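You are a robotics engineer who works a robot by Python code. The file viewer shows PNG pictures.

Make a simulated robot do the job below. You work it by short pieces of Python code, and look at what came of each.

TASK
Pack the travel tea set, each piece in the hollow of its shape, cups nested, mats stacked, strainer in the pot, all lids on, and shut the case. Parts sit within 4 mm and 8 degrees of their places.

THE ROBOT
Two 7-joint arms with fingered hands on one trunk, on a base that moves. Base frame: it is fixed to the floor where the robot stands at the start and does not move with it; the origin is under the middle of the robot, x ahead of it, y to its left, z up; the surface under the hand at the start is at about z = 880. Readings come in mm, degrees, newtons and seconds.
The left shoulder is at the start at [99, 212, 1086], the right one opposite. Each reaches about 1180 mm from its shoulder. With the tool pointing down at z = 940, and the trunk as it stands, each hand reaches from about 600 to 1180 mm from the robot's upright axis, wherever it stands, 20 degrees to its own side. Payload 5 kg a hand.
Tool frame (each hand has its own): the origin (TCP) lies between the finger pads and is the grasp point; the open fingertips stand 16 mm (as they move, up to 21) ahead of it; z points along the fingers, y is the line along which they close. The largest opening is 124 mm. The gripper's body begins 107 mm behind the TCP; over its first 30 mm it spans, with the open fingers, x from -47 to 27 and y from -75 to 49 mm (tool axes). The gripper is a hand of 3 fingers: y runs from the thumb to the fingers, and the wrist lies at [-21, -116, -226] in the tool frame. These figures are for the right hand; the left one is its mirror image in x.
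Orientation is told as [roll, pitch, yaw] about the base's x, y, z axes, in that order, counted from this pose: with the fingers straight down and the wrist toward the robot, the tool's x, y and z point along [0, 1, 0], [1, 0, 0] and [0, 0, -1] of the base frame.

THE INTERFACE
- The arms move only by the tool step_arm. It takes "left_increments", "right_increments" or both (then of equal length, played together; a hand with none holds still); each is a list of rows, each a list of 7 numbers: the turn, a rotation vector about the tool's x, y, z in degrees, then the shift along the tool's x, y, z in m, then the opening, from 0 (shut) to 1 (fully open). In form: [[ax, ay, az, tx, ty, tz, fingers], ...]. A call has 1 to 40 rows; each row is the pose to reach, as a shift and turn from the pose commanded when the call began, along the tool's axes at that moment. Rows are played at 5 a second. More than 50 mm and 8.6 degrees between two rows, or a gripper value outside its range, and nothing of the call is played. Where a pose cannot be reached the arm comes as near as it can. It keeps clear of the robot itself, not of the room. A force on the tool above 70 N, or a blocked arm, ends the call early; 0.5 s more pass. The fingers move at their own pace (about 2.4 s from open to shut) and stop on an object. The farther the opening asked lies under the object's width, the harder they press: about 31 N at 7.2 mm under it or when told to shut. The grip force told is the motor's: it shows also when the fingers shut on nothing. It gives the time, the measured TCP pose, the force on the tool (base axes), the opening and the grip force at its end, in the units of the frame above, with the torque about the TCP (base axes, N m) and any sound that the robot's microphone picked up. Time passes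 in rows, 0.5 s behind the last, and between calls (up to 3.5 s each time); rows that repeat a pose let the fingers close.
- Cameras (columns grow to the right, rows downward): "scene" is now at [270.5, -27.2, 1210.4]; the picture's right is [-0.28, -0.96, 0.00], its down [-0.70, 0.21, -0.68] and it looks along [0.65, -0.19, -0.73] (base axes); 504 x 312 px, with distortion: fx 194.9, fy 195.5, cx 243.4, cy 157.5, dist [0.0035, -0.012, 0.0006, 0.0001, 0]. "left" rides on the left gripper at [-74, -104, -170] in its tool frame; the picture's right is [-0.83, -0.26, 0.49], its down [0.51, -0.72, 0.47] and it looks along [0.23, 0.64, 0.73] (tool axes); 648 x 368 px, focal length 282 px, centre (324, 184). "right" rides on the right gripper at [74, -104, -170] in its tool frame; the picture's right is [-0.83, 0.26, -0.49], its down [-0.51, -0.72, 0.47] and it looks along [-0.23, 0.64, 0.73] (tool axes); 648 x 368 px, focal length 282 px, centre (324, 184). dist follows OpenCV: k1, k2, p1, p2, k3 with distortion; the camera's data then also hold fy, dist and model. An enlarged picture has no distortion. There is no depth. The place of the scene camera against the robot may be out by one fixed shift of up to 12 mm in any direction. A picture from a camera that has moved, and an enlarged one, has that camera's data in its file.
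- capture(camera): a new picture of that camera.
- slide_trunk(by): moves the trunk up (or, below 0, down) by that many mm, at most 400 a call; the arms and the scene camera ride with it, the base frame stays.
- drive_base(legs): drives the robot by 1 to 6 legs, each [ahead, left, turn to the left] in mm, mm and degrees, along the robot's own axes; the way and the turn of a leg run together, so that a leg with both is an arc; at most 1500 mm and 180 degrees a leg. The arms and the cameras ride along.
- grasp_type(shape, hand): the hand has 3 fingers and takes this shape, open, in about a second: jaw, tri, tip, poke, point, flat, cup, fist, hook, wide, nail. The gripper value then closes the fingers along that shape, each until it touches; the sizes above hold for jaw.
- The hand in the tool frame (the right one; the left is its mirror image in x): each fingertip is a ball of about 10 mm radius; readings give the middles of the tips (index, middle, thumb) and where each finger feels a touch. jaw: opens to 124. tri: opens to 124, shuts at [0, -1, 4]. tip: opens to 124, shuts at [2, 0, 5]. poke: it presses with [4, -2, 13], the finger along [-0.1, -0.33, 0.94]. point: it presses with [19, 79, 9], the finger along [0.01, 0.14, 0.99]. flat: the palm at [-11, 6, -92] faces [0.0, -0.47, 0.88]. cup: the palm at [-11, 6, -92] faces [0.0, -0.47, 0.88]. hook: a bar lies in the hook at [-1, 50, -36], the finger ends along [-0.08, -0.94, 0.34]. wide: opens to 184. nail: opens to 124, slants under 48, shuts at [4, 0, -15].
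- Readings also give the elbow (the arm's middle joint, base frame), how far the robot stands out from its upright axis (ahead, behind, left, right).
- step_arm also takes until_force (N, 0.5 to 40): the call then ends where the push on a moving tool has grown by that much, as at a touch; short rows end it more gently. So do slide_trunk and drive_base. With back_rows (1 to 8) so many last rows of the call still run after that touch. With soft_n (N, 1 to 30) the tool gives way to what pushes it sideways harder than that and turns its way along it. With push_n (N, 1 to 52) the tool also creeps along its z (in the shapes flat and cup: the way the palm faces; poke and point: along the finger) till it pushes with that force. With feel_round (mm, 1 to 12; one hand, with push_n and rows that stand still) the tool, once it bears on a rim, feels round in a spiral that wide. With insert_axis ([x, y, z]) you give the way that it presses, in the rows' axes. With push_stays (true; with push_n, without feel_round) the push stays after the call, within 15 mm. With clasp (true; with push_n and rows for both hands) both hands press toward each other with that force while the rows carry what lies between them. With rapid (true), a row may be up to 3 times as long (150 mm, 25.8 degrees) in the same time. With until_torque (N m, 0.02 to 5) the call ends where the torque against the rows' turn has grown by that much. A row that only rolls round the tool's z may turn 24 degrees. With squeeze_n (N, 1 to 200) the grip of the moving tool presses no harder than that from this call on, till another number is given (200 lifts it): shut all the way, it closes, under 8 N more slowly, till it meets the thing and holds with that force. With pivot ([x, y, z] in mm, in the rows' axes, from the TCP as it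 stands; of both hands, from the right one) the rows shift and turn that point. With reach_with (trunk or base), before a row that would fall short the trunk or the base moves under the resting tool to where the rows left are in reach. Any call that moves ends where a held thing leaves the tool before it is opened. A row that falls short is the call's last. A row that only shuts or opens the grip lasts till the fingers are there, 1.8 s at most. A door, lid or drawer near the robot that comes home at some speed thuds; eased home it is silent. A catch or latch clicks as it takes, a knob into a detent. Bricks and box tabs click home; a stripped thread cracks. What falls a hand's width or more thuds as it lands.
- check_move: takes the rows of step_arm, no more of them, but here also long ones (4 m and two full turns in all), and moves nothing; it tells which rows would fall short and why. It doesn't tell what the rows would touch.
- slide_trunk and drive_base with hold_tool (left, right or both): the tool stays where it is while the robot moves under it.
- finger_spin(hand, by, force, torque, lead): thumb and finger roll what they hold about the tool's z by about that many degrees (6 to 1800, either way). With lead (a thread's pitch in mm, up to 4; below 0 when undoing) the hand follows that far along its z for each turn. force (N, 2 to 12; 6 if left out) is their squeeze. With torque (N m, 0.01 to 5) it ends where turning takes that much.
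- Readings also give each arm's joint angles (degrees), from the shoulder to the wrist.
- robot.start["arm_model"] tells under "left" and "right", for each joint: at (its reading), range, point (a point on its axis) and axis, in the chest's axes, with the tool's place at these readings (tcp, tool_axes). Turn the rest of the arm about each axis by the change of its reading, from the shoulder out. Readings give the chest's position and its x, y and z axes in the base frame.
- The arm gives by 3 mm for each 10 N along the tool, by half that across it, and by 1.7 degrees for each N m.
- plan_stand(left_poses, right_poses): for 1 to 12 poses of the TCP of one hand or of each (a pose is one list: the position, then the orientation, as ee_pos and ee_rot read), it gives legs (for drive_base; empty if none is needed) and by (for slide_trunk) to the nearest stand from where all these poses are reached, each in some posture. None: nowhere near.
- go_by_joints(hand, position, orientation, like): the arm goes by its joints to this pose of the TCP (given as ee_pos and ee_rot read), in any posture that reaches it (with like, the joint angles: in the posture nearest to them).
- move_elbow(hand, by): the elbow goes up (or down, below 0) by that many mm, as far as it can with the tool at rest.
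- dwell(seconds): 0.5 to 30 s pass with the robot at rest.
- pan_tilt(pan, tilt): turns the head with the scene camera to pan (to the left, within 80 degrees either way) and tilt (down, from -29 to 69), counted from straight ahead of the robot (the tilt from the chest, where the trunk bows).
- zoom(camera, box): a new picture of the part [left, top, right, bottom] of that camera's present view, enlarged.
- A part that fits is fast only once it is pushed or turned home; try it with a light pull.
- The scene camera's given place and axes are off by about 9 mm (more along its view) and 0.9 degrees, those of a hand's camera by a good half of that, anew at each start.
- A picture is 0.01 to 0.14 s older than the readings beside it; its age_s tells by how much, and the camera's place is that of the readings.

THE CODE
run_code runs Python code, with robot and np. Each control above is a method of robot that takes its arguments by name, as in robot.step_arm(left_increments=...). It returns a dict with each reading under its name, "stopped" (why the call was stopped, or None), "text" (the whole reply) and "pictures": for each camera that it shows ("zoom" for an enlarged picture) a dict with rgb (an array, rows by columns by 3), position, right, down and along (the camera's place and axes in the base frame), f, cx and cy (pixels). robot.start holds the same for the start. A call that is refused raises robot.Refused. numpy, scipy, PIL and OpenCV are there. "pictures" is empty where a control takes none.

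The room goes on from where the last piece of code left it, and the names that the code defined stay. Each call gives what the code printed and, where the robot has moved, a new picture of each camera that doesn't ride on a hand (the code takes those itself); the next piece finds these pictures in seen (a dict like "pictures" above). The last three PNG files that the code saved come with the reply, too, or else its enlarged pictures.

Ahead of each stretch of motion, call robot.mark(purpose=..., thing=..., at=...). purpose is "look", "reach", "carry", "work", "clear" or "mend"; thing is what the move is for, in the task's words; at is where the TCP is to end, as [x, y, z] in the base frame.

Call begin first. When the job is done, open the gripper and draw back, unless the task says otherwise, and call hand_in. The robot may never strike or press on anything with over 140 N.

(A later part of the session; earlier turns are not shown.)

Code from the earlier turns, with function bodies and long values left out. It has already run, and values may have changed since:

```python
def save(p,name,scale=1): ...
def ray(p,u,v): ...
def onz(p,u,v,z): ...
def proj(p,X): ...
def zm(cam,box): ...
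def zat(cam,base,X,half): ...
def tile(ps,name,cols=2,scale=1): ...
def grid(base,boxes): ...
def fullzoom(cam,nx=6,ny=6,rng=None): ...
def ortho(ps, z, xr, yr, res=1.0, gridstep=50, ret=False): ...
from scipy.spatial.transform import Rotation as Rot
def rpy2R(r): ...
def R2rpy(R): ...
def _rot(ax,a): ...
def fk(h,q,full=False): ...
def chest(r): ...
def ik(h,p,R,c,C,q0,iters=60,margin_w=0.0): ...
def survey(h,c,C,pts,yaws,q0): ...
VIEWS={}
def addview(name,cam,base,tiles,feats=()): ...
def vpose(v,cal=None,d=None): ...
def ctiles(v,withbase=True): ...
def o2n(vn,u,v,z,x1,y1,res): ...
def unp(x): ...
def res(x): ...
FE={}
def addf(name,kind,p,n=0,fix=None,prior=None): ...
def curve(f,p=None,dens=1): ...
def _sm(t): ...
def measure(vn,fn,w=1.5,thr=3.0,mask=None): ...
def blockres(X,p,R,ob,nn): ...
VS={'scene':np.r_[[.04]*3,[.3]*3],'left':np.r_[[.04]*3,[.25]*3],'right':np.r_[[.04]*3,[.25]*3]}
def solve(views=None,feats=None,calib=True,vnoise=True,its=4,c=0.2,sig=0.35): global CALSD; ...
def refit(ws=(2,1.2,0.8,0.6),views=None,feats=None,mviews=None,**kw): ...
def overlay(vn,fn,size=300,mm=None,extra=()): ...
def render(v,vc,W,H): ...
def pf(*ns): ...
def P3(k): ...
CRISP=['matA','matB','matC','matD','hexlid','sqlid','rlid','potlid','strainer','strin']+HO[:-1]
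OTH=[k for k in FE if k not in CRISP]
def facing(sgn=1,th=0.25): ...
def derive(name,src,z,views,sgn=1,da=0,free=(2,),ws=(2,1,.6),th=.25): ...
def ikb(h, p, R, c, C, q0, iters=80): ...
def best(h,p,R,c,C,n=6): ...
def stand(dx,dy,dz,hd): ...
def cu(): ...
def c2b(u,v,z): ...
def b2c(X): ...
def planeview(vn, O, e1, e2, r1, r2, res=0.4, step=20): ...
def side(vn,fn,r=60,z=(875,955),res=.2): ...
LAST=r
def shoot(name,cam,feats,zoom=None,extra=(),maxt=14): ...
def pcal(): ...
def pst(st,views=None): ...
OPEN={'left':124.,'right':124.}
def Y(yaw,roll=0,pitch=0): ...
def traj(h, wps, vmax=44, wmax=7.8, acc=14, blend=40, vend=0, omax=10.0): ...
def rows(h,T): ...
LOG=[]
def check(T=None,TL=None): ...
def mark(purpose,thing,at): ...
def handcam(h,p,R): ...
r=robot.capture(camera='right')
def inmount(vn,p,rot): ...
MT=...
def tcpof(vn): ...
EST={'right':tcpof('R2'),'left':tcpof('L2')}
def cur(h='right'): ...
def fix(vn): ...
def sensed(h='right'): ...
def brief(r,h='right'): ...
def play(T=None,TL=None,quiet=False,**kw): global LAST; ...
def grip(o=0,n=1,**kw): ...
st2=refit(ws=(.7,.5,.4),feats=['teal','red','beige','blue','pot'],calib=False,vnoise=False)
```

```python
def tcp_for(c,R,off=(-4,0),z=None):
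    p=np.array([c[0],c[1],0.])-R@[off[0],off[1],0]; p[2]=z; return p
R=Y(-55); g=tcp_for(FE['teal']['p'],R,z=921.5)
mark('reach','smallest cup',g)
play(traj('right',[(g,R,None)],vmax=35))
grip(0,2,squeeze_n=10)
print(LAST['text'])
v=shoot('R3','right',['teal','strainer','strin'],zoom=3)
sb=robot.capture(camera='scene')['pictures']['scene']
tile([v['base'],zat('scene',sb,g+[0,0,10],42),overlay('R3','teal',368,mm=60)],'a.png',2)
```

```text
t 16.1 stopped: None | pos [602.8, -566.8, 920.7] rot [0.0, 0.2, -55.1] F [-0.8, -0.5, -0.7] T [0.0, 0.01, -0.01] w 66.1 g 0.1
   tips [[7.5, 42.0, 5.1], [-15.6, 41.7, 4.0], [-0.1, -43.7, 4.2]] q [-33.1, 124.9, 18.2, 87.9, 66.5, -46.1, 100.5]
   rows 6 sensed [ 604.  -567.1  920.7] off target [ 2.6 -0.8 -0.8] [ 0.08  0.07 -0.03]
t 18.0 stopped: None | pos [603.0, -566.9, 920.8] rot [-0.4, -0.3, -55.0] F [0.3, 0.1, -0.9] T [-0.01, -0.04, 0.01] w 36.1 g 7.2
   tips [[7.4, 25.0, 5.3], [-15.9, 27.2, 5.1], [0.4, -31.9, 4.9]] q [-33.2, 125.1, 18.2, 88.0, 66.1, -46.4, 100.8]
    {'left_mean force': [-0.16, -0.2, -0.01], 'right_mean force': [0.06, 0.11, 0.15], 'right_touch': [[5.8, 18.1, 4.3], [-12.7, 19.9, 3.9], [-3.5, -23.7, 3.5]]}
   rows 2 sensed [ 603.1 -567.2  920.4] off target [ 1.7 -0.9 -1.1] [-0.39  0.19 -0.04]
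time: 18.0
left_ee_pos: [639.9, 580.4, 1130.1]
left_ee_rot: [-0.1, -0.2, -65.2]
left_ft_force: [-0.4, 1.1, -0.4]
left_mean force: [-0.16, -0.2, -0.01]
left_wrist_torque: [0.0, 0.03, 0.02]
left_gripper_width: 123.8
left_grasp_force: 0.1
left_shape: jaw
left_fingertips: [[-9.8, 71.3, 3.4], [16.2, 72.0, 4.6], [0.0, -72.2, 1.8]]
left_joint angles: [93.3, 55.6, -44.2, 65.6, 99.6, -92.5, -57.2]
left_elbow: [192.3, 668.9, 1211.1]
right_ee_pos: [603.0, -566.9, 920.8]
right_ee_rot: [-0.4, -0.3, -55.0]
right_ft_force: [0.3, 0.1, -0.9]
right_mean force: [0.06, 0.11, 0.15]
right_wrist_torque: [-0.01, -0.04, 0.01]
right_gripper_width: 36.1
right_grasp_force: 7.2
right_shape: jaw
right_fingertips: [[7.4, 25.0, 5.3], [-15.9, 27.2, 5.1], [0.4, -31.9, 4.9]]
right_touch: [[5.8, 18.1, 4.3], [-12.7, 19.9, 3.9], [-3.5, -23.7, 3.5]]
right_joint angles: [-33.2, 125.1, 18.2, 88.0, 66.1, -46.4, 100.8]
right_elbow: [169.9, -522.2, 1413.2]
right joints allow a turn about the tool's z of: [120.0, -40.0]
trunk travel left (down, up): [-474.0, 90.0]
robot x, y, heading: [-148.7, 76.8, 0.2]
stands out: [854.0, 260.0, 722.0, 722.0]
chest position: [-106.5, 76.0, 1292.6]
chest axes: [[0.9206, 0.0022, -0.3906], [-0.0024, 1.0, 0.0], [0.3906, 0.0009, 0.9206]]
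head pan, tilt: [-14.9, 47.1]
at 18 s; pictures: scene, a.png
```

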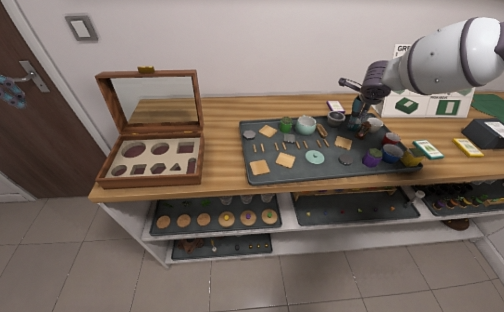

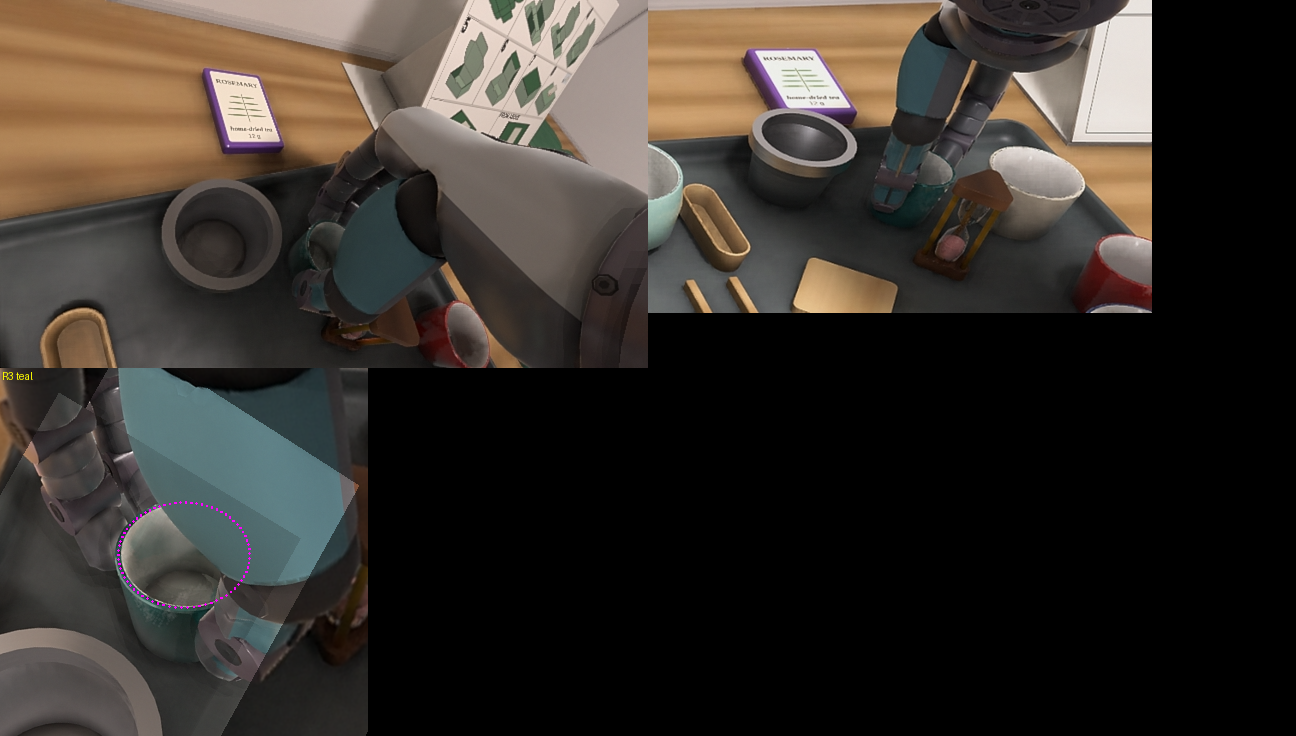

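```python
def locate(vn,feats,ws=(3,2,1.2,.7,.5),dofix=True):
    # pose of one view against known outlines
    v=VIEWS[vn]; keep={f:(FE[f]['fix'],) for f in feats}
    for f in feats: FE[f]['fix']=list(range(len(FE[f]['p'])))
    for w in ws:
        for f in feats: measure(vn,f,w)
        st=solve([vn],feats,calib=False,c=max(.12,w/5),its=3)
    for f in feats: FE[f]['fix']=keep[f][0]
    v['feats']=list(feats); pst(st,[vn])
    if dofix and v['cam']!='scene': fix(vn)
def fitf(fn,views,ws=(2,1.2,.7,.5),free=None):
    f=FE[fn]; old=f['fix']
    if free is not None: f['fix']=[i for i in range(len(f['p'])) if i not in free]
    for w in ws:
        for vn in views: measure(vn,fn,w)
        st=solve(views,[fn],calib=False,vnoise=False,c=max(.12,w/5),its=3)
    f['fix']=old; pf(fn); print('    ',{k[0]:(a,round(float(b),2)) for k,(a,b) in st.items()})
def clone(new,src,p=None):
    f=FE[src]; addf(new,f['kind'],f['p'] if p is None else p,f['n']); return FE[new]
def intool(X): p,R=cur(); return R.T@(np.asarray(X[:3])-p)
def dirmask(a,half):
    return lambda X,N,p: N[:,0]*np.cos(np.radians(a))+N[:,1]*np.sin(np.radians(a))>np.cos(np.radians(half))
locate('R3',['strainer','strin'])
f=clone('h','teal'); f['mask']={'*':dirmask(-55+70,65)}
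fitf('h',['R3'],free=(0,1)); print('in tool',intool(FE['h']['p']))
tile([overlay('R3','h',368),overlay('R3','strainer',368),overlay('R3','red',368),overlay('R3','scoop',368)],'a.png',4)
```

```text
R3 [ 0.   -0.01  0.   -0.06 -0.02 -0.45] strainer:71/0.05 strin:72/0.02
fix R3 [ 603.08 -567.03  920.55] [ -0.36  -0.16 -55.05] was off by [ 1.74 -0.74 -0.95] [-0.33  0.2  -0.06]
h         [ 597.3 -568.7  923.6   21.4] [0.1 0.1 0.  0. ]
     {'R3': (26, 0.02)}
in tool [-5.70825055 -1.88352577 -3.03173757]
at 18 s; pictures: a.png
```

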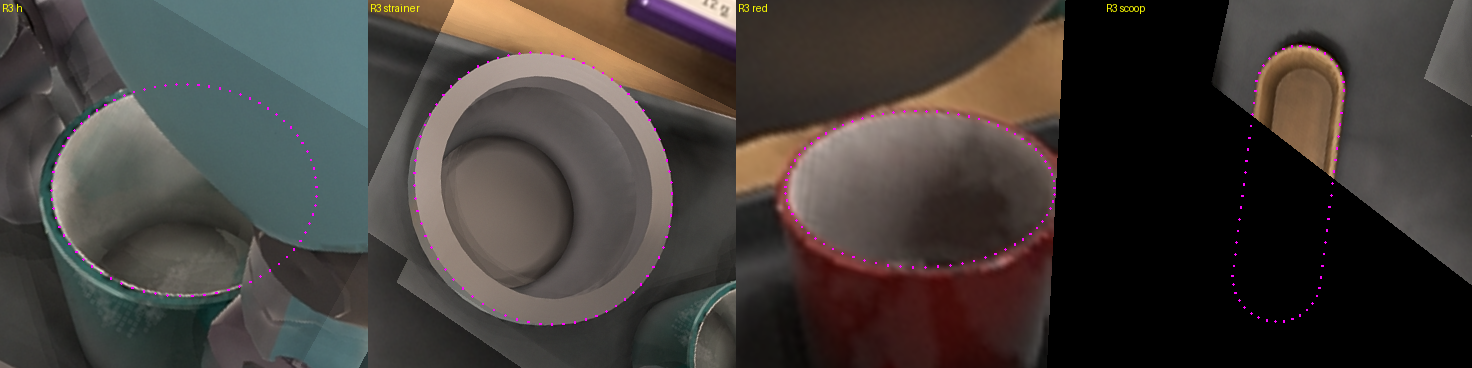

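```python
HOLD=intool(FE['h']['p'])
def tcp_hold(c,R,z=None):
    p=np.array([c[0],c[1],c[2] if z is None else z])-R@HOLD; return p
p,R0_=cur(); R=Y(-80); hov=tcp_hold(FE['red']['p'],R,923.4+40+6)
T=traj('right',[([p[0],p[1],1012],Y(-55),None),([hov[0],hov[1],1012],R,None),(hov,R,None)],blend=22)
check(T)
mark('carry','smallest cup',hov-[0,0,32])
play(T)
v=shoot('R4','right',['red','timer','beige','matC','rlid','blue','strainer'],zoom=3,extra=[hov])
s=shoot('S4','scene',['red','timer','beige','matC','rlid','blue','strainer'],extra=[hov])
clone('h','teal',np.r_[cur()[0]+cur()[1]@HOLD,21.4])
tile([v['base'],overlay('R4','red',368,mm=60,extra=['h']),overlay('S4','red',368,mm=60,extra=['h'])],'a.png',2); print(v['feats'])
```

```text
10 rows: every row is in reach
right fingertips at the last pose, as now bent (base frame): [[493.0, -668.0, 962.0], [470.0, -674.0, 962.0], [475.0, -613.0, 963.0]]
t 20.4 stopped: None | pos [480.0, -645.5, 966.6] rot [0.1, 0.1, -79.8] F [0.6, 0.7, -0.1] T [-0.01, -0.01, 0.0] w 33.6 g 7.0
   tips [[7.7, 23.8, 5.3], [-15.4, 27.7, 5.2], [0.4, -31.5, 4.0]] q [-13.5, 114.0, 6.6, 96.6, 66.7, -64.4, 111.3]
    {'right_touch': [[5.3, 16.8, 4.1], [-13.3, 19.1, 4.1], [-1.8, -24.3, 3.5]]}
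   rows 10 sensed [ 481.  -645.5  965.9] off target [-0.4 -0.4 -0.5] [ 0.16 -0.07  0.25]
['red', 'timer', 'beige', 'blue']
at 20 s; pictures: scene, a.png
```

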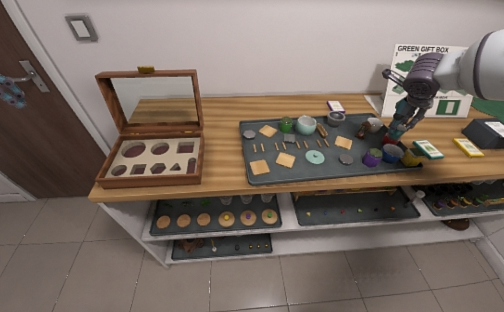

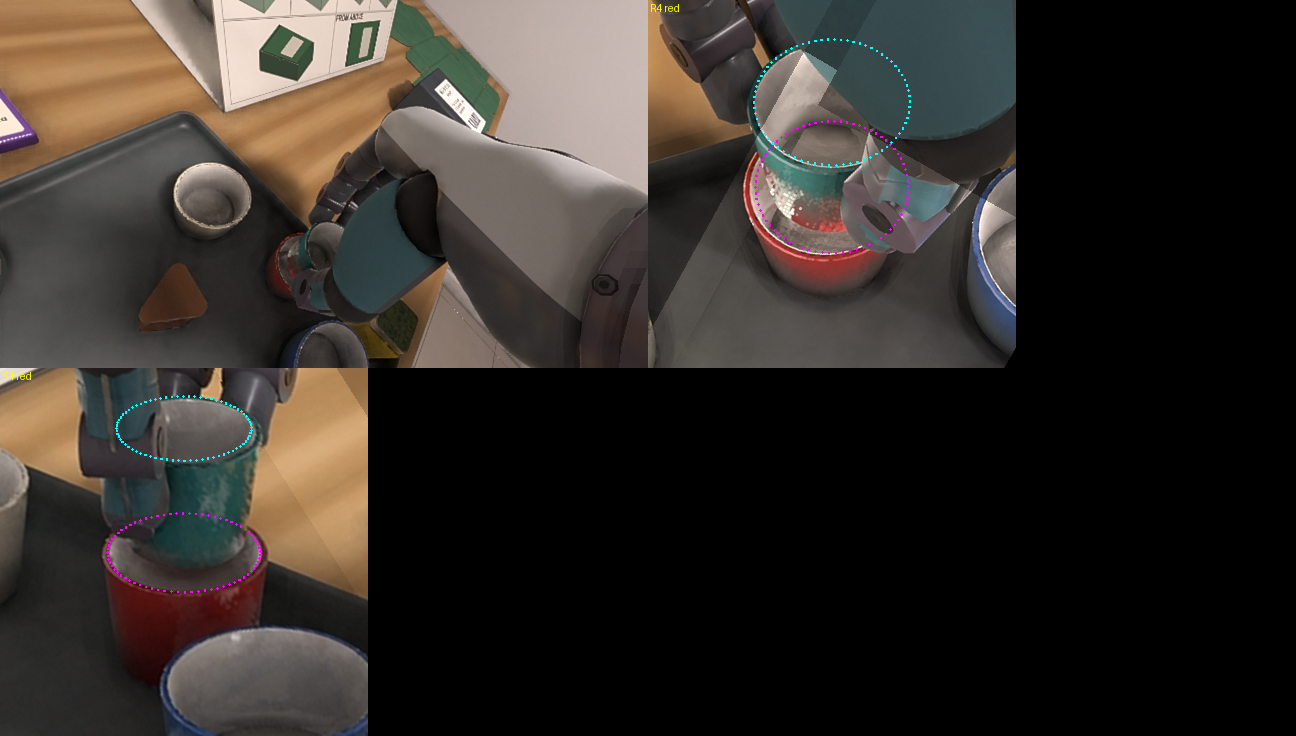

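```python
locate('R4',['timer','blue']); locate('S4',['timer','blue','matC','rlid','strainer'])
f=FE['h']; f['p'][:2]+=[-1,-1.5]; f['mask']={'R4':dirmask(-80+70,65),'S4':dirmask(-80,100)}
fitf('h',['R4','S4'],free=(0,1,2),ws=(1.2,.8,.5)); print('in tool',intool(FE['h']['p']))
addf('hb','circ',np.r_[FE['h']['p'][:2],FE['h']['p'][2]-40,21.0]); FE['hb']['mask']={'*':facing(1,.2)}
FE['red']['mask']={'R4':dirmask(20,60),'S4':facing(1,-.2)}
fitf('red',['R4','S4','S3','S1','S0'],free=(0,1),ws=(.8,.5))
tile([overlay('R4','h',440,mm=50,extra=['hb','red']),overlay('S4','h',440,mm=60,extra=['hb','red'])],'a.png',2)
```

```text
R4 [-0.07  0.04 -0.06  0.75  1.41 -0.35] timer:68/0.14 blue:34/0.23
fix R4 [ 479.83 -644.61  965.46] [  0.01   0.22 -79.74] was off by [-1.57  0.49 -0.91] [0.21 0.03 0.26]
S4 [-0.02 -0.02 -0.   -0.3  -0.13  0.07] timer:69/0.11 blue:72/0.09 matC:72/0.05 rlid:72/0.09 strainer:71/0.06
h         [ 474.5 -644.6  968.4   21.4] [0.1 0.2 0.2 0. ]
     {'R4': (21, 0.15), 'S4': (34, 0.51)}
in tool [-5.27418016 -0.93125996 -2.95304628]
red       [ 475.5 -644.2  923.4   24.9] [0.  0.1 0.  0. ]
     {'R4': (23, 0.23), 'S4': (38, 0.13), 'S3': (69, 0.08), 'S1': (70, 0.18), 'S0': (72, 0.08)}
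at 20 s; pictures: a.png
```

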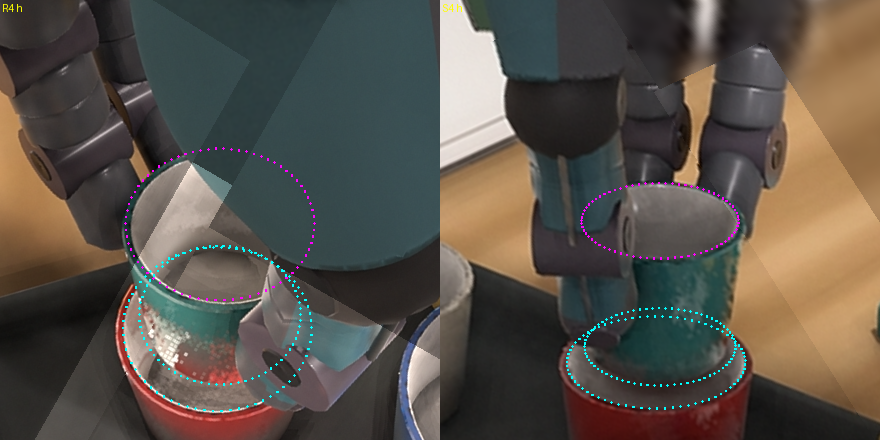

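```python
HOLD=intool(FE['h']['p']); R=cur()[1]
tgt=tcp_hold(FE['red']['p'],R,936.5)
def line(p1,R1=None,step=5,o=None):
    p,R=cur(); R1=R if R1 is None else R1; n=max(1,int(np.ceil(np.linalg.norm(p1-p)/step))); rv=Rot.from_matrix(R1@R.T).as_rotvec()
    out=[]
    for k in range(1,n+1):
        a=k/n; b=min(1,k/max(1,min(2,n-1))); q=p+(p1-p)*[b,b,a]; out.append((q,Rot.from_rotvec(rv*b).as_matrix()@R,OPEN['right'] if o is None else o))
    return out
r=play(line(tgt),until_force=2.5)
sb=robot.capture(camera='scene')['pictures']['scene']; rb=robot.capture(camera='right')['pictures']['right']
def look(X=None,hs=42,hr=75,name='a.png',left=False,hl=55):
    X=cur()[0] if X is None else X
    sb=robot.capture(camera='scene')['pictures']['scene']; rb=robot.capture(camera='right')['pictures']['right']; ims=[zat('scene',sb,X,hs),zat('right',rb,X,hr)]
    if left: lb=robot.capture(camera='left')['pictures']['left']; ims.append(zat('left',lb,X,hl))
    tile(ims,name,2)
look(tgt-[0,0,15])
```

```text
t 22.4 stopped: stopped in row 7 (right hand): the force on the tool changed by as much as was asked; the commanded pose now lies on the row's line, as far along as the tool got | pos [482.1, -643.1, 942.9] rot [0.0, 0.1, -79.8] F [0.0, 0.0, 0.4] T [0.01, 0.02, -0.01] w 33.7 g 8.0
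   tips [[7.7, 23.8, 5.3], [-15.9, 26.7, 5.0], [0.4, -31.5, 4.0]] q [-17.5, 114.3, 8.0, 95.9, 65.7, -62.8, 113.4]
    {'right_touch': [[4.8, 17.2, 4.0], [-12.9, 19.6, 3.9], [-1.0, -24.4, 3.1]], 'stopped in row 7 (right hand)': "the force on the tool changed by as much as was asked; the commanded pose now lies on the row's line, as far along as the tool got"}
   rows 7 sensed [ 482.5 -644.1  941.9] off target [1.6 0.1 8.4] [-0.15 -0.04  0.02]
at 22 s; pictures: scene, a.png
```

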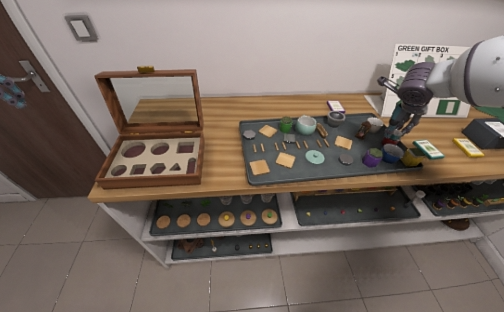

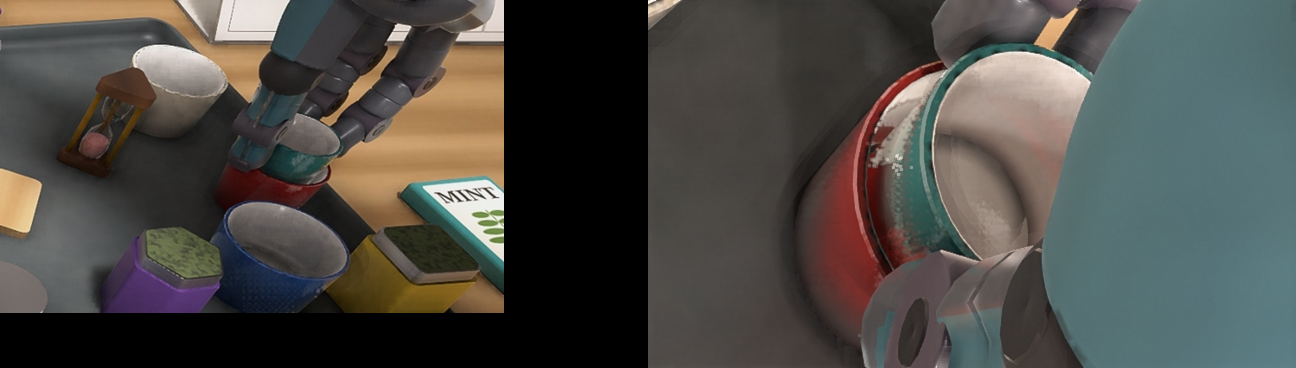

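```python
p,R=cur(); mark('clear','smallest cup',p+[0,0,2])
r=play([(p+[0,0,1.5],R,50),(p+[0,0,2],R,62),(p+[0,0,2],R,72),(p+[0,0,2],R,72)])
v=shoot('R5','right',['red','timer','beige','blue'],zoom=3); s=shoot('S5','scene',['red','timer','blue','matC','rlid'],extra=[p+[0,0,40]])
tile([overlay('R5','red',440,mm=55),overlay('S5','red',440,mm=60)],'a.png',2)
```

```text
t 24.7 stopped: None | pos [482.6, -643.3, 943.6] rot [0.1, 0.1, -79.8] F [-1.0, -0.5, 0.6] T [-0.02, 0.01, 0.0] w 70.6 g 0.0
   tips [[9.4, 45.0, 4.5], [-16.7, 45.9, 5.4], [0.6, -46.0, 4.4]] q [-17.3, 114.3, 8.0, 96.0, 65.8, -62.9, 113.2]
    {'left_mean force': [-0.55, 0.18, 0.28], 'right_mean force': [0.09, 0.17, -0.17]}
   rows 4 sensed [ 482.8 -644.7  943.3] off target [ 0.4 -0.7 -0.6] [ 0.1  -0.03 -0.05]
at 25 s; pictures: scene, a.png
```

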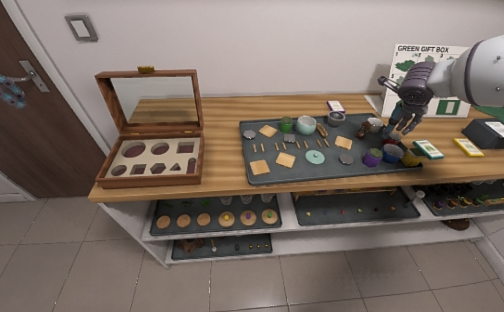

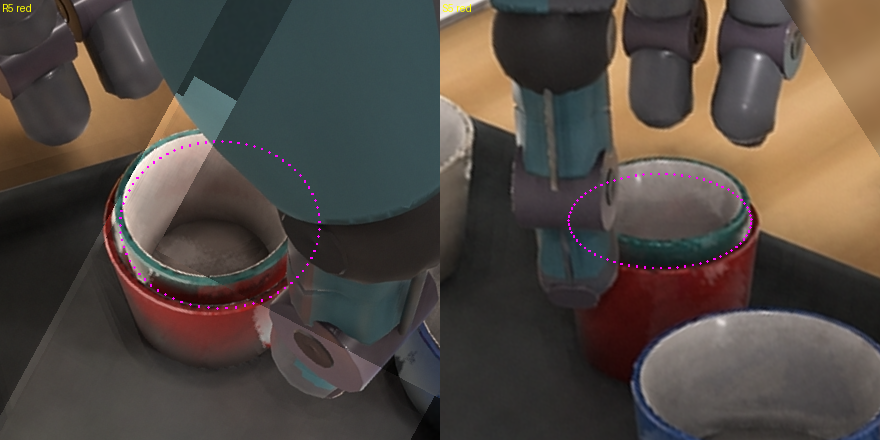

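```python
def handmask(vn,X):
    # rough: True where the right hand's thumb and palm do not cover the point in its own camera
    return np.ones(len(X),bool)
locate('S5',['timer','blue','matC','rlid']); locate('R5',['timer'])
f=clone('h','teal',[476,-644,931,21.4]); f['mask']={'R5':dirmask(-80+80,70),'S5':dirmask(-80,110)}
fitf('h',['R5','S5'],free=(0,1,2),ws=(2,1.2,.8,.5))
FE['red']['mask']['R5']=dirmask(40,35); FE['red']['mask']['S5']=dirmask(-130,50)
# inner floor of the blue cup as first seen
addf('fl','circ',np.r_[FE['blue']['p'][:2],891,29.5]); FE['fl']['mask']={'*':dirmask(-40,70)}; fitf('fl',['R1'],free=(2,3),ws=(2,1,.6))
tile([overlay('R5','h',400,mm=45,extra=['red']),overlay('S5','h',400,mm=45,extra=['red']),overlay('R1','fl',400)],'a.png',3)
```

```text
S5 [-0.01 -0.02  0.   -0.33  0.01 -0.23] timer:69/0.08 blue:72/0.11 matC:72/0.05 rlid:72/0.07
R5 [-0.09 -0.01 -0.04  0.02  2.34 -0.39] timer:69/0.12
fix R5 [ 481.32 -643.54  942.21] [  0.01   0.26 -79.76] was off by [-1.14  0.53 -1.71] [ 0.2   0.05 -0.04]
h         [ 475.2 -644.9  929.2   21.4] [0.1 0.2 0.2 0. ]
     {'R5': (27, 0.14), 'S5': (38, 0.05)}
fl        [ 414.1 -588.6  891.9   29.1] [0.  0.  1.5 0.4]
     {'R1': (27, 0.27)}
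at 25 s; pictures: a.png
```

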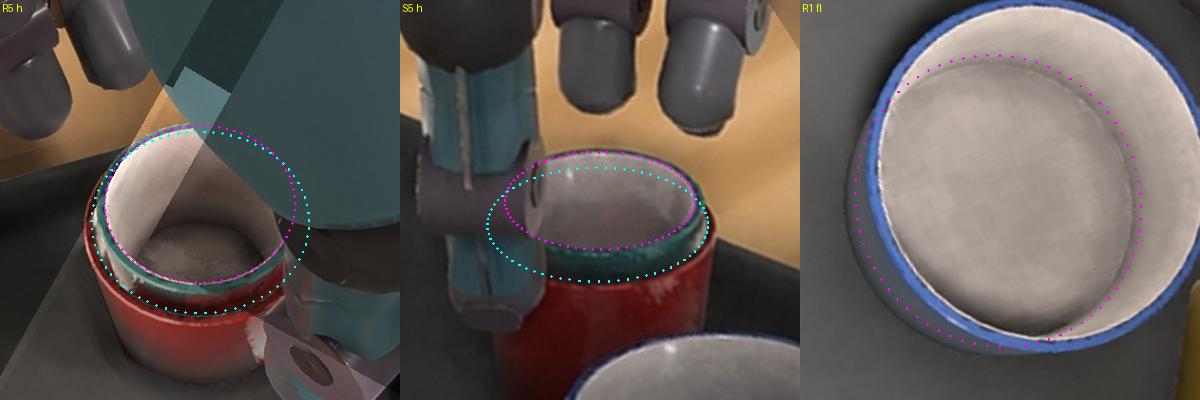

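```python
for vn in VIEWS:
    for k in('h','hb','fl'): VIEWS[vn]['obs'].pop(k,None)
CRISP+=['timer']; OTH.remove('timer')
for vn in('R4','R5'): measure(vn,'timer',1)
st=solve(None,CRISP,c=.12,its=5); pcal()
for vn in('R2','R3','R4','R5'): print(vn,VIEWS[vn]['d'].round(2),{f:round(b,2) for (a,f),(n,b) in st.items() if a==vn})
pf('timer','strainer','matC')
tile([overlay(vn,'timer',260) for vn in('R0','R1','R4','R5','S1','S5')],'a.png',6)
```

```text
scene [-0.14  0.52 -0.26 -8.7  -0.93 12.6 ] [0.03 0.04 0.04 0.51 2.23 2.15]
left [ 0.37 -0.4   0.01  7.45  3.78 -6.25] [0.05 0.06 0.05 0.98 0.94 1.31]
right [-0.05  0.07 -0.16  3.32 -2.37 -5.03] [0.06 0.06 0.05 0.89 0.86 1.23]
shift [ 6.2  -0.37 -5.35] [0.75 0.76 3.18]
R2 [ 0.05  0.    0.02  0.11 -0.81 -0.16] {'strainer': np.float64(0.04), 'strin': np.float64(0.03)}
R3 [ 0.04 -0.01  0.01 -0.17 -0.8  -0.11] {'strainer': np.float64(0.04), 'strin': np.float64(0.02)}
R4 [-0.01  0.02 -0.01  0.29  0.34  0.34] {'timer': np.float64(0.05)}
R5 [-0.04 -0.01 -0.02 -0.27  1.05 -0.07] {'timer': np.float64(0.07)}
timer     [ 540.1 -564.2  951.2   12.1    9.     5.4] [0.4 0.4 1.6 0.  0.2 0.1]
strainer  [ 642.5 -505.1  928.5   35.4] [0.4 0.4 1.6 0. ]
matC      [ 523.4 -475.1  889.3   29.    45.6    5.2] [0.4 0.4 1.6 0.  0.1 0.1]
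at 25 s; pictures: a.png
```

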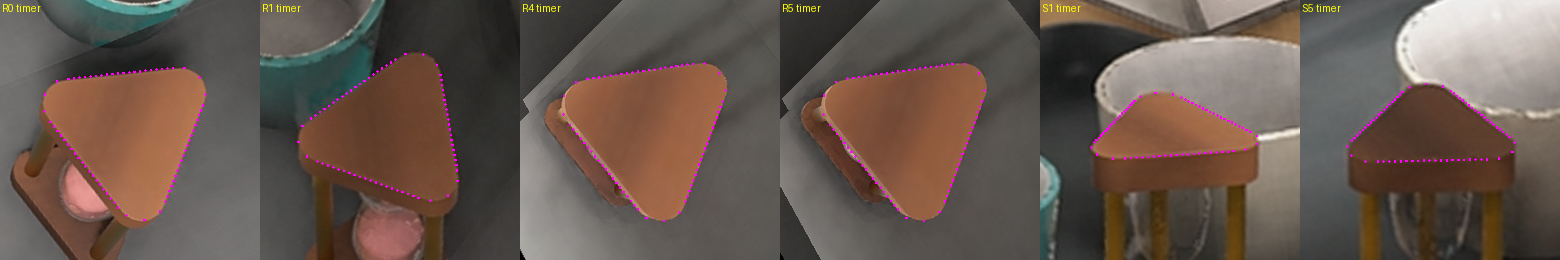

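```python
def globalfit(show=True):
    for vn in VIEWS:
        for k in list(VIEWS[vn]['obs']):
            if k not in CRISP and k not in OTH: VIEWS[vn]['obs'].pop(k)
    st=solve(None,CRISP,c=.12,its=4); solve(None,OTH,calib=False,vnoise=False,c=.15,its=4)
    if show: pcal()
    return st
for k in VS: VS[k]=np.r_[[.06]*3,[.6]*3]
globalfit(); pf('red','beige','blue'); fix('R5')
R=Y(-80); g=tcp_for(FE['red']['p'],R,(-4.5,-1),z=921)
mark('reach','second cup',g)
play(traj('right',[(g,R,None)],acc=8))
grip(0,2,squeeze_n=10)
v=shoot('R6','right',['red','timer'],zoom=3); locate('R6',['timer'])
f=clone('h','red'); f['p'][2]+=5.8; f['p'][3]=21.4; f['mask']={'*':dirmask(-80+80,65)}
fitf('h',['R6'],free=(0,1)); print('in tool',intool(FE['h']['p']))
tile([overlay('R6','h',440,mm=55,extra=['red'])],'a.png',1)
```

```text
scene [-0.14  0.52 -0.26 -8.67 -0.82 12.7 ] [0. 0. 0. 0. 0. 0.]
left [ 0.38 -0.4   0.    7.39  3.81 -6.2 ] [0. 0. 0. 0. 0. 0.]
right [-0.06  0.07 -0.16  3.24 -2.4  -4.98] [0. 0. 0. 0. 0. 0.]
shift [ 6.3  -0.27 -5.23] [0. 0. 0.]
red       [ 475.6 -645.4  923.2   24.9] [0.1 0.2 0.1 0. ]
beige     [ 572.1 -645.2  923.5   29.6] [0.1 0.1 0.1 0.1]
blue      [ 414.1 -589.9  923.4   31.9] [0.  0.1 0.1 0. ]
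fix R5 [ 482.45 -644.54  942.37] [  0.05   0.21 -79.76] was off by [ 1.13 -1.    0.16] [-0.05 -0.05  0.01]
t 25.9 stopped: None | pos [479.7, -646.3, 922.6] rot [0.1, 0.1, -80.1] F [-0.2, -1.0, -0.3] T [0.0, -0.04, -0.01] w 70.6 g 0.0
   tips [[9.4, 45.0, 4.5], [-16.7, 45.9, 5.4], [0.6, -46.0, 4.4]] q [-20.4, 114.4, 8.8, 95.3, 64.9, -61.6, 115.1]
   rows 4 sensed [ 479.4 -646.6  922.2] off target [-0.9 -1.   1.2] [ 0.1  -0.04 -0.19]
t 27.9 stopped: None | pos [479.9, -646.3, 922.4] rot [0.1, 0.1, -80.1] F [-0.6, -0.6, -0.5] T [-0.01, -0.02, -0.03] w 42.7 g 9.8
   tips [[7.9, 29.1, 5.6], [-15.4, 30.2, 4.8], [-0.5, -35.6, 4.5]] q [-20.4, 114.4, 8.8, 95.3, 64.9, -61.6, 115.1]
    {'left_mean force': [-0.21, 0.1, 0.16], 'right_mean force': [0.07, 0.06, 0.04], 'right_touch': [[4.9, 21.9, 4.3], [-11.3, 22.6, 3.4], [-0.1, -26.6, 2.9]]}
   rows 2 sensed [ 479.6 -646.7  922.1] off target [-0.7 -1.   1.1] [ 0.11 -0.05 -0.18]
R6 [ 0.   -0.02  0.01 -0.92 -0.07  0.22] timer:68/0.06
fix R6 [ 480.22 -646.68  921.25] [  0.06   0.1  -80.23] was off by [-0.03 -1.04  0.25] [ 0.11 -0.05 -0.23]
h         [ 475.4 -645.9  929.    21.4] [0.1 0.1 0.  0. ]
     {'R6': (25, 0.02)}
in tool [-4.59588777 -1.59966942 -7.78830863]
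at 28 s; pictures: scene, a.png
```

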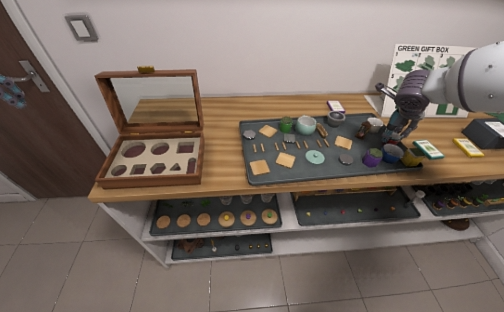

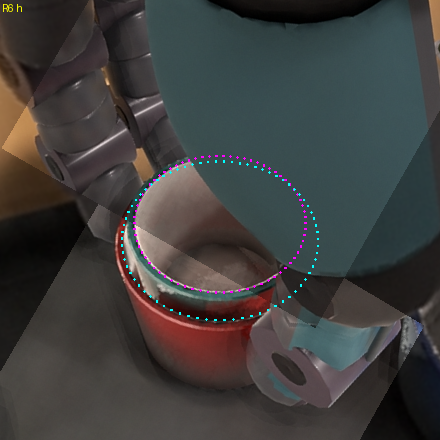

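```python
HOLD=intool(np.r_[FE['h']['p'][:2],FE['red']['p'][2]])
p,R0_=cur(); R=Y(-30); hov=tcp_hold(FE['beige']['p'],R,923.4+40+6)
T=traj('right',[([p[0],p[1],988],None,None),([hov[0],hov[1],988],R,None),(hov,R,None)],blend=18)
check(T)
mark('carry','second cup',hov-[0,0,24])
play(T)
v=shoot('R7','right',['beige','timer','strainer','strin','matC','scoop'],zoom=3,extra=[hov]); s=shoot('S7','scene',['beige','timer','matC','strainer'],extra=[hov])
locate('R7',[k for k in v['feats'] if k in CRISP]); locate('S7',['timer','matC','strainer'])
f=clone('h','teal',np.r_[cur()[0]+cur()[1]@(HOLD+[0,0,-5.8]),21.4]); f['mask']={'R7':dirmask(-30+80,65),'S7':dirmask(-60,100)}
fitf('h',['R7','S7'],free=(0,1,2)); print('in tool',intool(FE['h']['p']),HOLD)
addf('hb','circ',np.r_[FE['h']['p'][:2],FE['h']['p'][2]-45.8,24.5])
tile([overlay('R7','h',440,mm=60,extra=['hb','beige']),overlay('S7','h',440,mm=70,extra=['hb','beige'])],'a.png',2)
```

```text
12 rows: every row is in reach
right fingertips at the last pose, as now bent (base frame): [[605.0, -648.0, 964.0], [593.0, -670.0, 964.0], [545.0, -623.0, 965.0]]
t 30.8 stopped: None | pos [575.3, -639.8, 969.4] rot [0.1, 0.0, -30.0] F [0.4, -0.3, -0.8] T [0.02, -0.01, -0.02] w 42.2 g 10.1
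   tips [[7.9, 29.1, 5.6], [-15.7, 29.5, 5.0], [0.9, -35.0, 3.7]] q [-20.4, 113.4, 12.3, 85.2, 77.1, -31.9, 56.4]
    {'right_touch': [[6.3, 21.9, 4.3], [-12.0, 23.1, 3.6], [-0.9, -26.4, 2.8]]}
   rows 12 sensed [ 575.5 -639.9  968.6] off target [-0.3  2.2  1.2] [ 0.02 -0.05  0.  ]
R7 [ 0.   -0.   -0.01  0.17 -0.48 -0.61] timer:69/0.16 strainer:72/0.03 strin:72/0.03 matC:26/0.03
fix R7 [ 575.81 -639.69  968.95] [  0.01  -0.05 -29.99] was off by [0.02 2.36 1.54] [-0.02 -0.05  0.01]
S7 [-0.   -0.02  0.02 -0.1   0.    0.07] timer:69/0.05 matC:72/0.04 strainer:72/0.04
h         [ 572.1 -642.9  976.4   21.4] [0.2 0.3 0.2 0. ]
     {'R7': (27, 0.06), 'S7': (29, 0.11)}
in tool [-4.62998332 -1.56193572 -7.43629927] [-4.60238316 -1.58934211 -1.98832147]
at 31 s; pictures: scene, a.png
```

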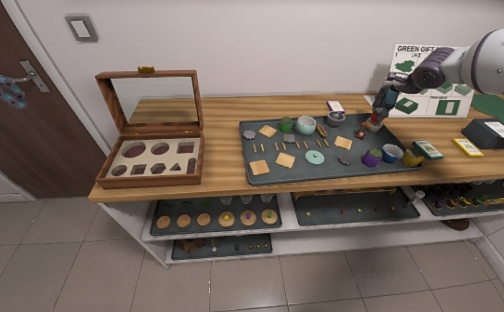

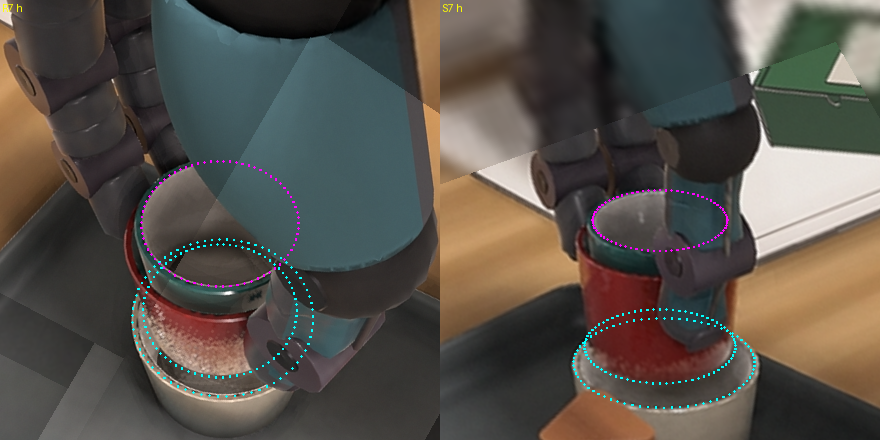

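```python
R=cur()[1]; tgt=tcp_hold(FE['beige']['p'],R,943)
r=play(line(tgt),until_force=2.5)
p,R=cur(); mark('clear','second cup',p+[0,0,2])
r=play([(p+[0,0,1],R,57),(p+[0,0,1.5],R,69),(p+[0,0,1.5],R,79),(p+[0,0,1.5],R,79)])
v=shoot('R8','right',['beige','timer','strainer','strin'],zoom=3); s=shoot('S8','scene',['beige','timer','matC','strainer'],extra=[p+[0,0,30]])
locate('R8',['strainer','strin']); locate('S8',['timer','matC','strainer'])
f=clone('h','teal',[572,-645,935,21.4]); f['mask']={'R8':dirmask(-30+80,65),'S8':dirmask(-20,90)}
fitf('h',['R8','S8'],free=(0,1,2))
tile([overlay('R8','h',440,mm=55,extra=['beige']),overlay('S8','h',440,mm=60,extra=['beige'])],'a.png',2)
```

```text
t 32.3 stopped: None | pos [575.2, -643.1, 941.9] rot [0.0, 0.0, -30.0] F [0.0, -0.3, -0.4] T [-0.03, 0.02, 0.02] w 42.3 g 10.6
   tips [[7.9, 29.1, 5.6], [-15.7, 29.5, 5.0], [0.9, -35.0, 3.7]] q [-24.3, 113.9, 13.1, 84.1, 75.4, -29.4, 58.8]
    {'right_touch': [[6.1, 22.4, 4.0], [-11.7, 23.0, 4.6], [0.5, -27.1, 3.1]]}
   rows 6 sensed [ 575.7 -643.   942.4] off target [-0.1 -1.   1.4] [0.02 0.06 0.07]
t 34.6 stopped: None | pos [575.6, -642.8, 942.5] rot [0.1, 0.0, -30.0] F [-0.6, -0.3, 0.2] T [0.0, 0.01, 0.01] w 78.6 g 0.0
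   tips [[9.1, 49.3, 4.6], [-16.3, 49.1, 5.6], [0.0, -49.7, 3.6]] q [-24.2, 113.8, 13.1, 84.1, 75.4, -29.4, 58.8]
    {'left_mean force': [-0.13, 0.24, -0.33], 'right_mean force': [0.38, -0.21, -0.35]}
   rows 4 sensed [ 575.7 -642.2  942.5] off target [-0.1 -0.1  0. ] [ 0.07  0.03 -0.02]
R8 [ 0.    0.02  0.    0.39 -0.08  0.04] strainer:72/0.03 strin:72/0.03
fix R8 [ 575.84 -642.27  942.79] [  0.02  -0.01 -30.02] was off by [ 0.04 -0.22  0.28] [ 0.04  0.03 -0.03]
S8 [-0.   -0.01  0.02 -0.09  0.03  0.03] timer:67/0.07 matC:72/0.04 strainer:72/0.04
h         [ 573.1 -644.7  935.2   21.4] [0.2 0.2 0.2 0. ]
     {'R8': (27, 0.12), 'S8': (31, 0.07)}
at 35 s; pictures: scene, a.png
```

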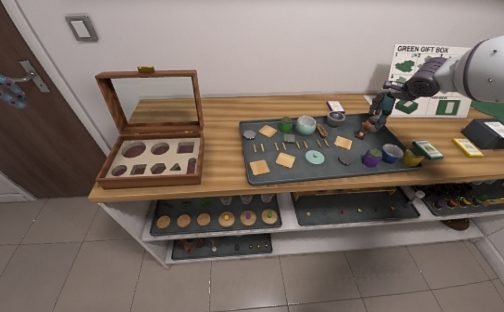

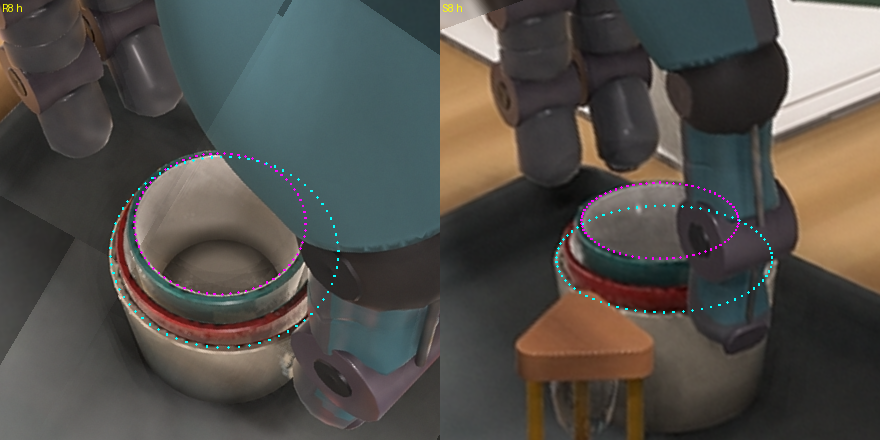

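```python
R=Y(-30); g=tcp_for(FE['beige']['p'],R,(-4.5,-1.2),z=921)
mark('reach','third cup',g)
play(traj('right',[(g,R,None)],acc=8),quiet=True)
r=grip(0,2,squeeze_n=14)
HOLD=np.array([-4.6,-1.6,cur()[0][2]-923.4])
p,R0_=cur(); hov=tcp_hold(FE['blue']['p'],R,923.4+40+6)
assert r['right_gripper_width']>44
T=traj('right',[([p[0],p[1],995],None,None),([hov[0],hov[1],995],R,None),(hov,R,None)],blend=22)
check(T)
mark('carry','third cup',hov-[0,0,24])
play(T)
v=shoot('R9','right',['blue','timer','ptin','matC','rlid'],zoom=3,extra=[hov]); s=shoot('S9','scene',['blue','timer','matC','rlid','ptin','ytin'],extra=[hov])
locate('R9',[k for k in v['feats'] if k in CRISP]); locate('S9',['timer','matC','rlid'])
f=clone('h','teal',np.r_[cur()[0]+cur()[1]@(HOLD+[0,0,-11.7]),21.4]); f['mask']={'R9':dirmask(-30+80,65),'S9':dirmask(-20,90)}
fitf('h',['R9','S9'],free=(0,1,2)); print('in tool',intool(FE['h']['p']),HOLD)
addf('hb','circ',np.r_[FE['h']['p'][:2],FE['h']['p'][2]-51.7,28])
tile([overlay('R9','h',440,mm=65,extra=['hb','blue']),overlay('S9','h',440,mm=75,extra=['hb','blue'])],'a.png',2)
```

```text
t 37.8 stopped: None | pos [575.1, -643.3, 920.6] rot [0.1, -0.1, -30.0] F [-0.2, 0.7, 0.3] T [0.02, 0.0, -0.02] w 49.0 g 13.2
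   tips [[8.4, 31.8, 4.9], [-16.0, 32.0, 5.1], [1.1, -38.8, 3.9]] q [-27.6, 114.3, 13.9, 83.3, 73.5, -27.5, 61.4]
    {'left_mean force': [0.05, 0.08, -0.11], 'right_mean force': [0.15, 0.14, 0.1], 'right_touch': [[5.0, 25.6, 3.5], [-14.0, 25.0, 3.5], [-0.4, -30.8, 2.0]]}
   rows 2 sensed [ 575.  -642.6  920.5] off target [-0.4 -0.7 -0.5] [ 0.01 -0.05 -0.04]
10 rows: every row is in reach
right fingertips at the last pose, as now bent (base frame): [[449.0, -597.0, 961.0], [438.0, -618.0, 961.0], [384.0, -568.0, 962.0]]
t 40.5 stopped: None | pos [417.4, -588.1, 965.6] rot [0.1, -0.1, -30.0] F [-0.8, 0.4, -1.4] T [0.0, -0.01, -0.03] w 48.8 g 13.7
   tips [[9.3, 31.7, 5.0], [-16.0, 32.0, 5.1], [0.0, -38.9, 4.3]] q [26.4, 110.4, -32.9, 111.7, 56.2, -35.3, 74.4]
    {'right_touch': [[4.7, 26.4, 4.1], [-14.0, 26.1, 4.6], [-2.2, -31.3, 2.3]]}
   rows 10 sensed [ 417.5 -588.3  965.3] off target [-0.3 -1.6 -1.7] [-0.08 -0.15  0.01]
R9 [-0.01 -0.03  0.06 -0.23 -0.97 -0.85] timer:69/0.04 matC:72/0.03 rlid:72/0.06
fix R9 [ 418.04 -587.58  966.  ] [  0.02  -0.2  -30.02] was off by [ 0.24 -0.88 -1.  ] [-0.08 -0.19 -0.02]
S9 [-0.02 -0.02  0.01  0.04 -0.11  0.13] timer:69/0.05 matC:72/0.05 rlid:72/0.05
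h         [ 414.9 -590.2  981.5   21.4] [0.2 0.3 0.3 0. ]
     {'R9': (27, 0.21), 'S9': (33, 0.08)}
in tool [ -3.88443482  -1.35398236 -15.49916256] [-4.6 -1.6 -2.4]
at 40 s; pictures: scene, a.png
```

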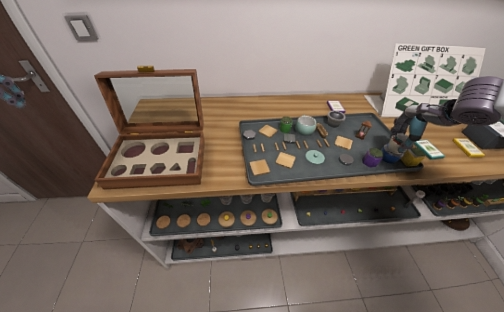

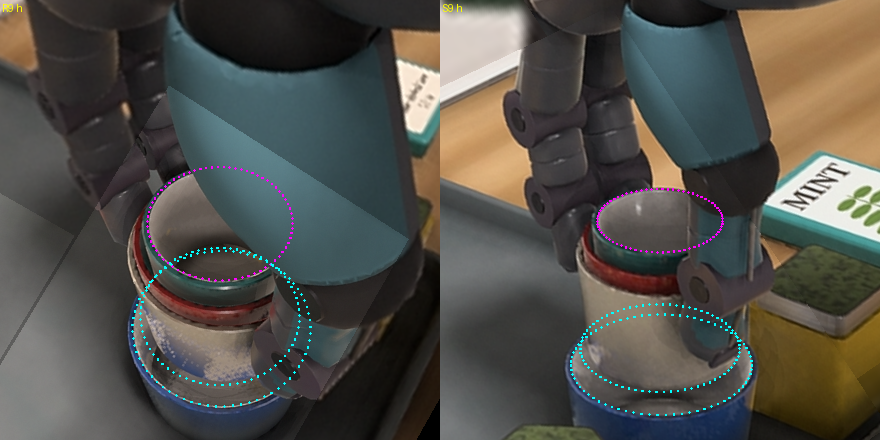

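```python
R=cur()[1]; tgt=tcp_hold(FE['blue']['p'],R,943.5)
r=play(line(tgt),until_force=3)
p,R=cur(); mark('clear','third cup',p+[0,0,2])
r=play([(p+[0,0,1],R,64),(p+[0,0,1.5],R,76),(p+[0,0,1.5],R,85),(p+[0,0,1.5],R,85)])
v=shoot('R10','right',['blue','timer','rlid','matC'],zoom=3); s=shoot('S10','scene',['blue','timer','matC','rlid'],extra=[p+[0,0,30]])
locate('R10',['timer','rlid','matC']); locate('S10',['timer','matC','rlid'])
f=clone('h','teal',[414.5,-590,941,21.4]); f['mask']={'R10':dirmask(-30+80,65),'S10':dirmask(-0,90)}
fitf('h',['R10','S10'],free=(0,1,2))
tile([overlay('R10','h',440,mm=60,extra=['blue']),overlay('S10','h',440,mm=65,extra=['blue'])],'a.png',2)
```

```text
t 42.3 stopped: stopped in row 5 (right hand): the force on the tool changed by as much as was asked; the commanded pose now lies on the row's line, as far along as the tool got | pos [417.5, -587.1, 942.0] rot [0.1, -0.1, -30.0] F [-0.1, -0.2, 0.6] T [-0.04, -0.02, 0.0] w 48.8 g 14.2
   tips [[9.3, 31.7, 5.0], [-16.0, 32.0, 5.1], [0.0, -38.9, 4.3]] q [26.0, 107.6, -33.3, 111.1, 52.7, -36.1, 75.7]
    {'right_touch': [[4.8, 26.0, 3.8], [-13.6, 26.2, 6.7], [-1.4, -31.3, 3.1]], 'stopped in row 5 (right hand)': "the force on the tool changed by as much as was asked; the commanded pose now lies on the row's line, as far along as the tool got"}
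   rows 5 sensed [ 418.4 -587.3  941.6] off target [ 0.6 -0.6  0.5] [ 0.12  0.09 -0.01]
t 45.1 stopped: None | pos [417.2, -587.9, 944.1] rot [0.1, 0.0, -30.0] F [-0.4, 0.0, -0.2] T [-0.02, -0.06, -0.01] w 83.0 g 0.0
   tips [[9.2, 52.0, 4.4], [-14.7, 52.2, 5.6], [-0.7, -53.2, 3.9]] q [26.0, 107.8, -33.2, 111.2, 53.0, -36.0, 75.5]
    {'left_mean force': [-0.48, -0.54, -0.48], 'right_mean force': [0.08, -0.04, 0.1]}
   rows 4 sensed [ 417.2 -587.   943.4] off target [-1.2  0.3  0.3] [-0.05  0.09  0.07]
R10 [ 0.01  0.01  0.08  0.41 -1.05  0.43] timer:69/0.06 rlid:72/0.05 matC:72/0.03
fix R10 [ 418.27 -586.96  943.41] [ -0.01  -0.06 -30.01] was off by [-0.11  0.33  0.3 ] [-0.08  0.05  0.03]
S10 [-0.01 -0.01  0.01 -0.06 -0.07  0.03] timer:69/0.05 matC:72/0.04 rlid:72/0.06
h         [ 414.1 -590.5  941.4   21.4] [0.1 0.2 0.2 0. ]
     {'R10': (27, 0.03), 'S10': (34, 0.05)}
at 45 s; pictures: scene, a.png
```

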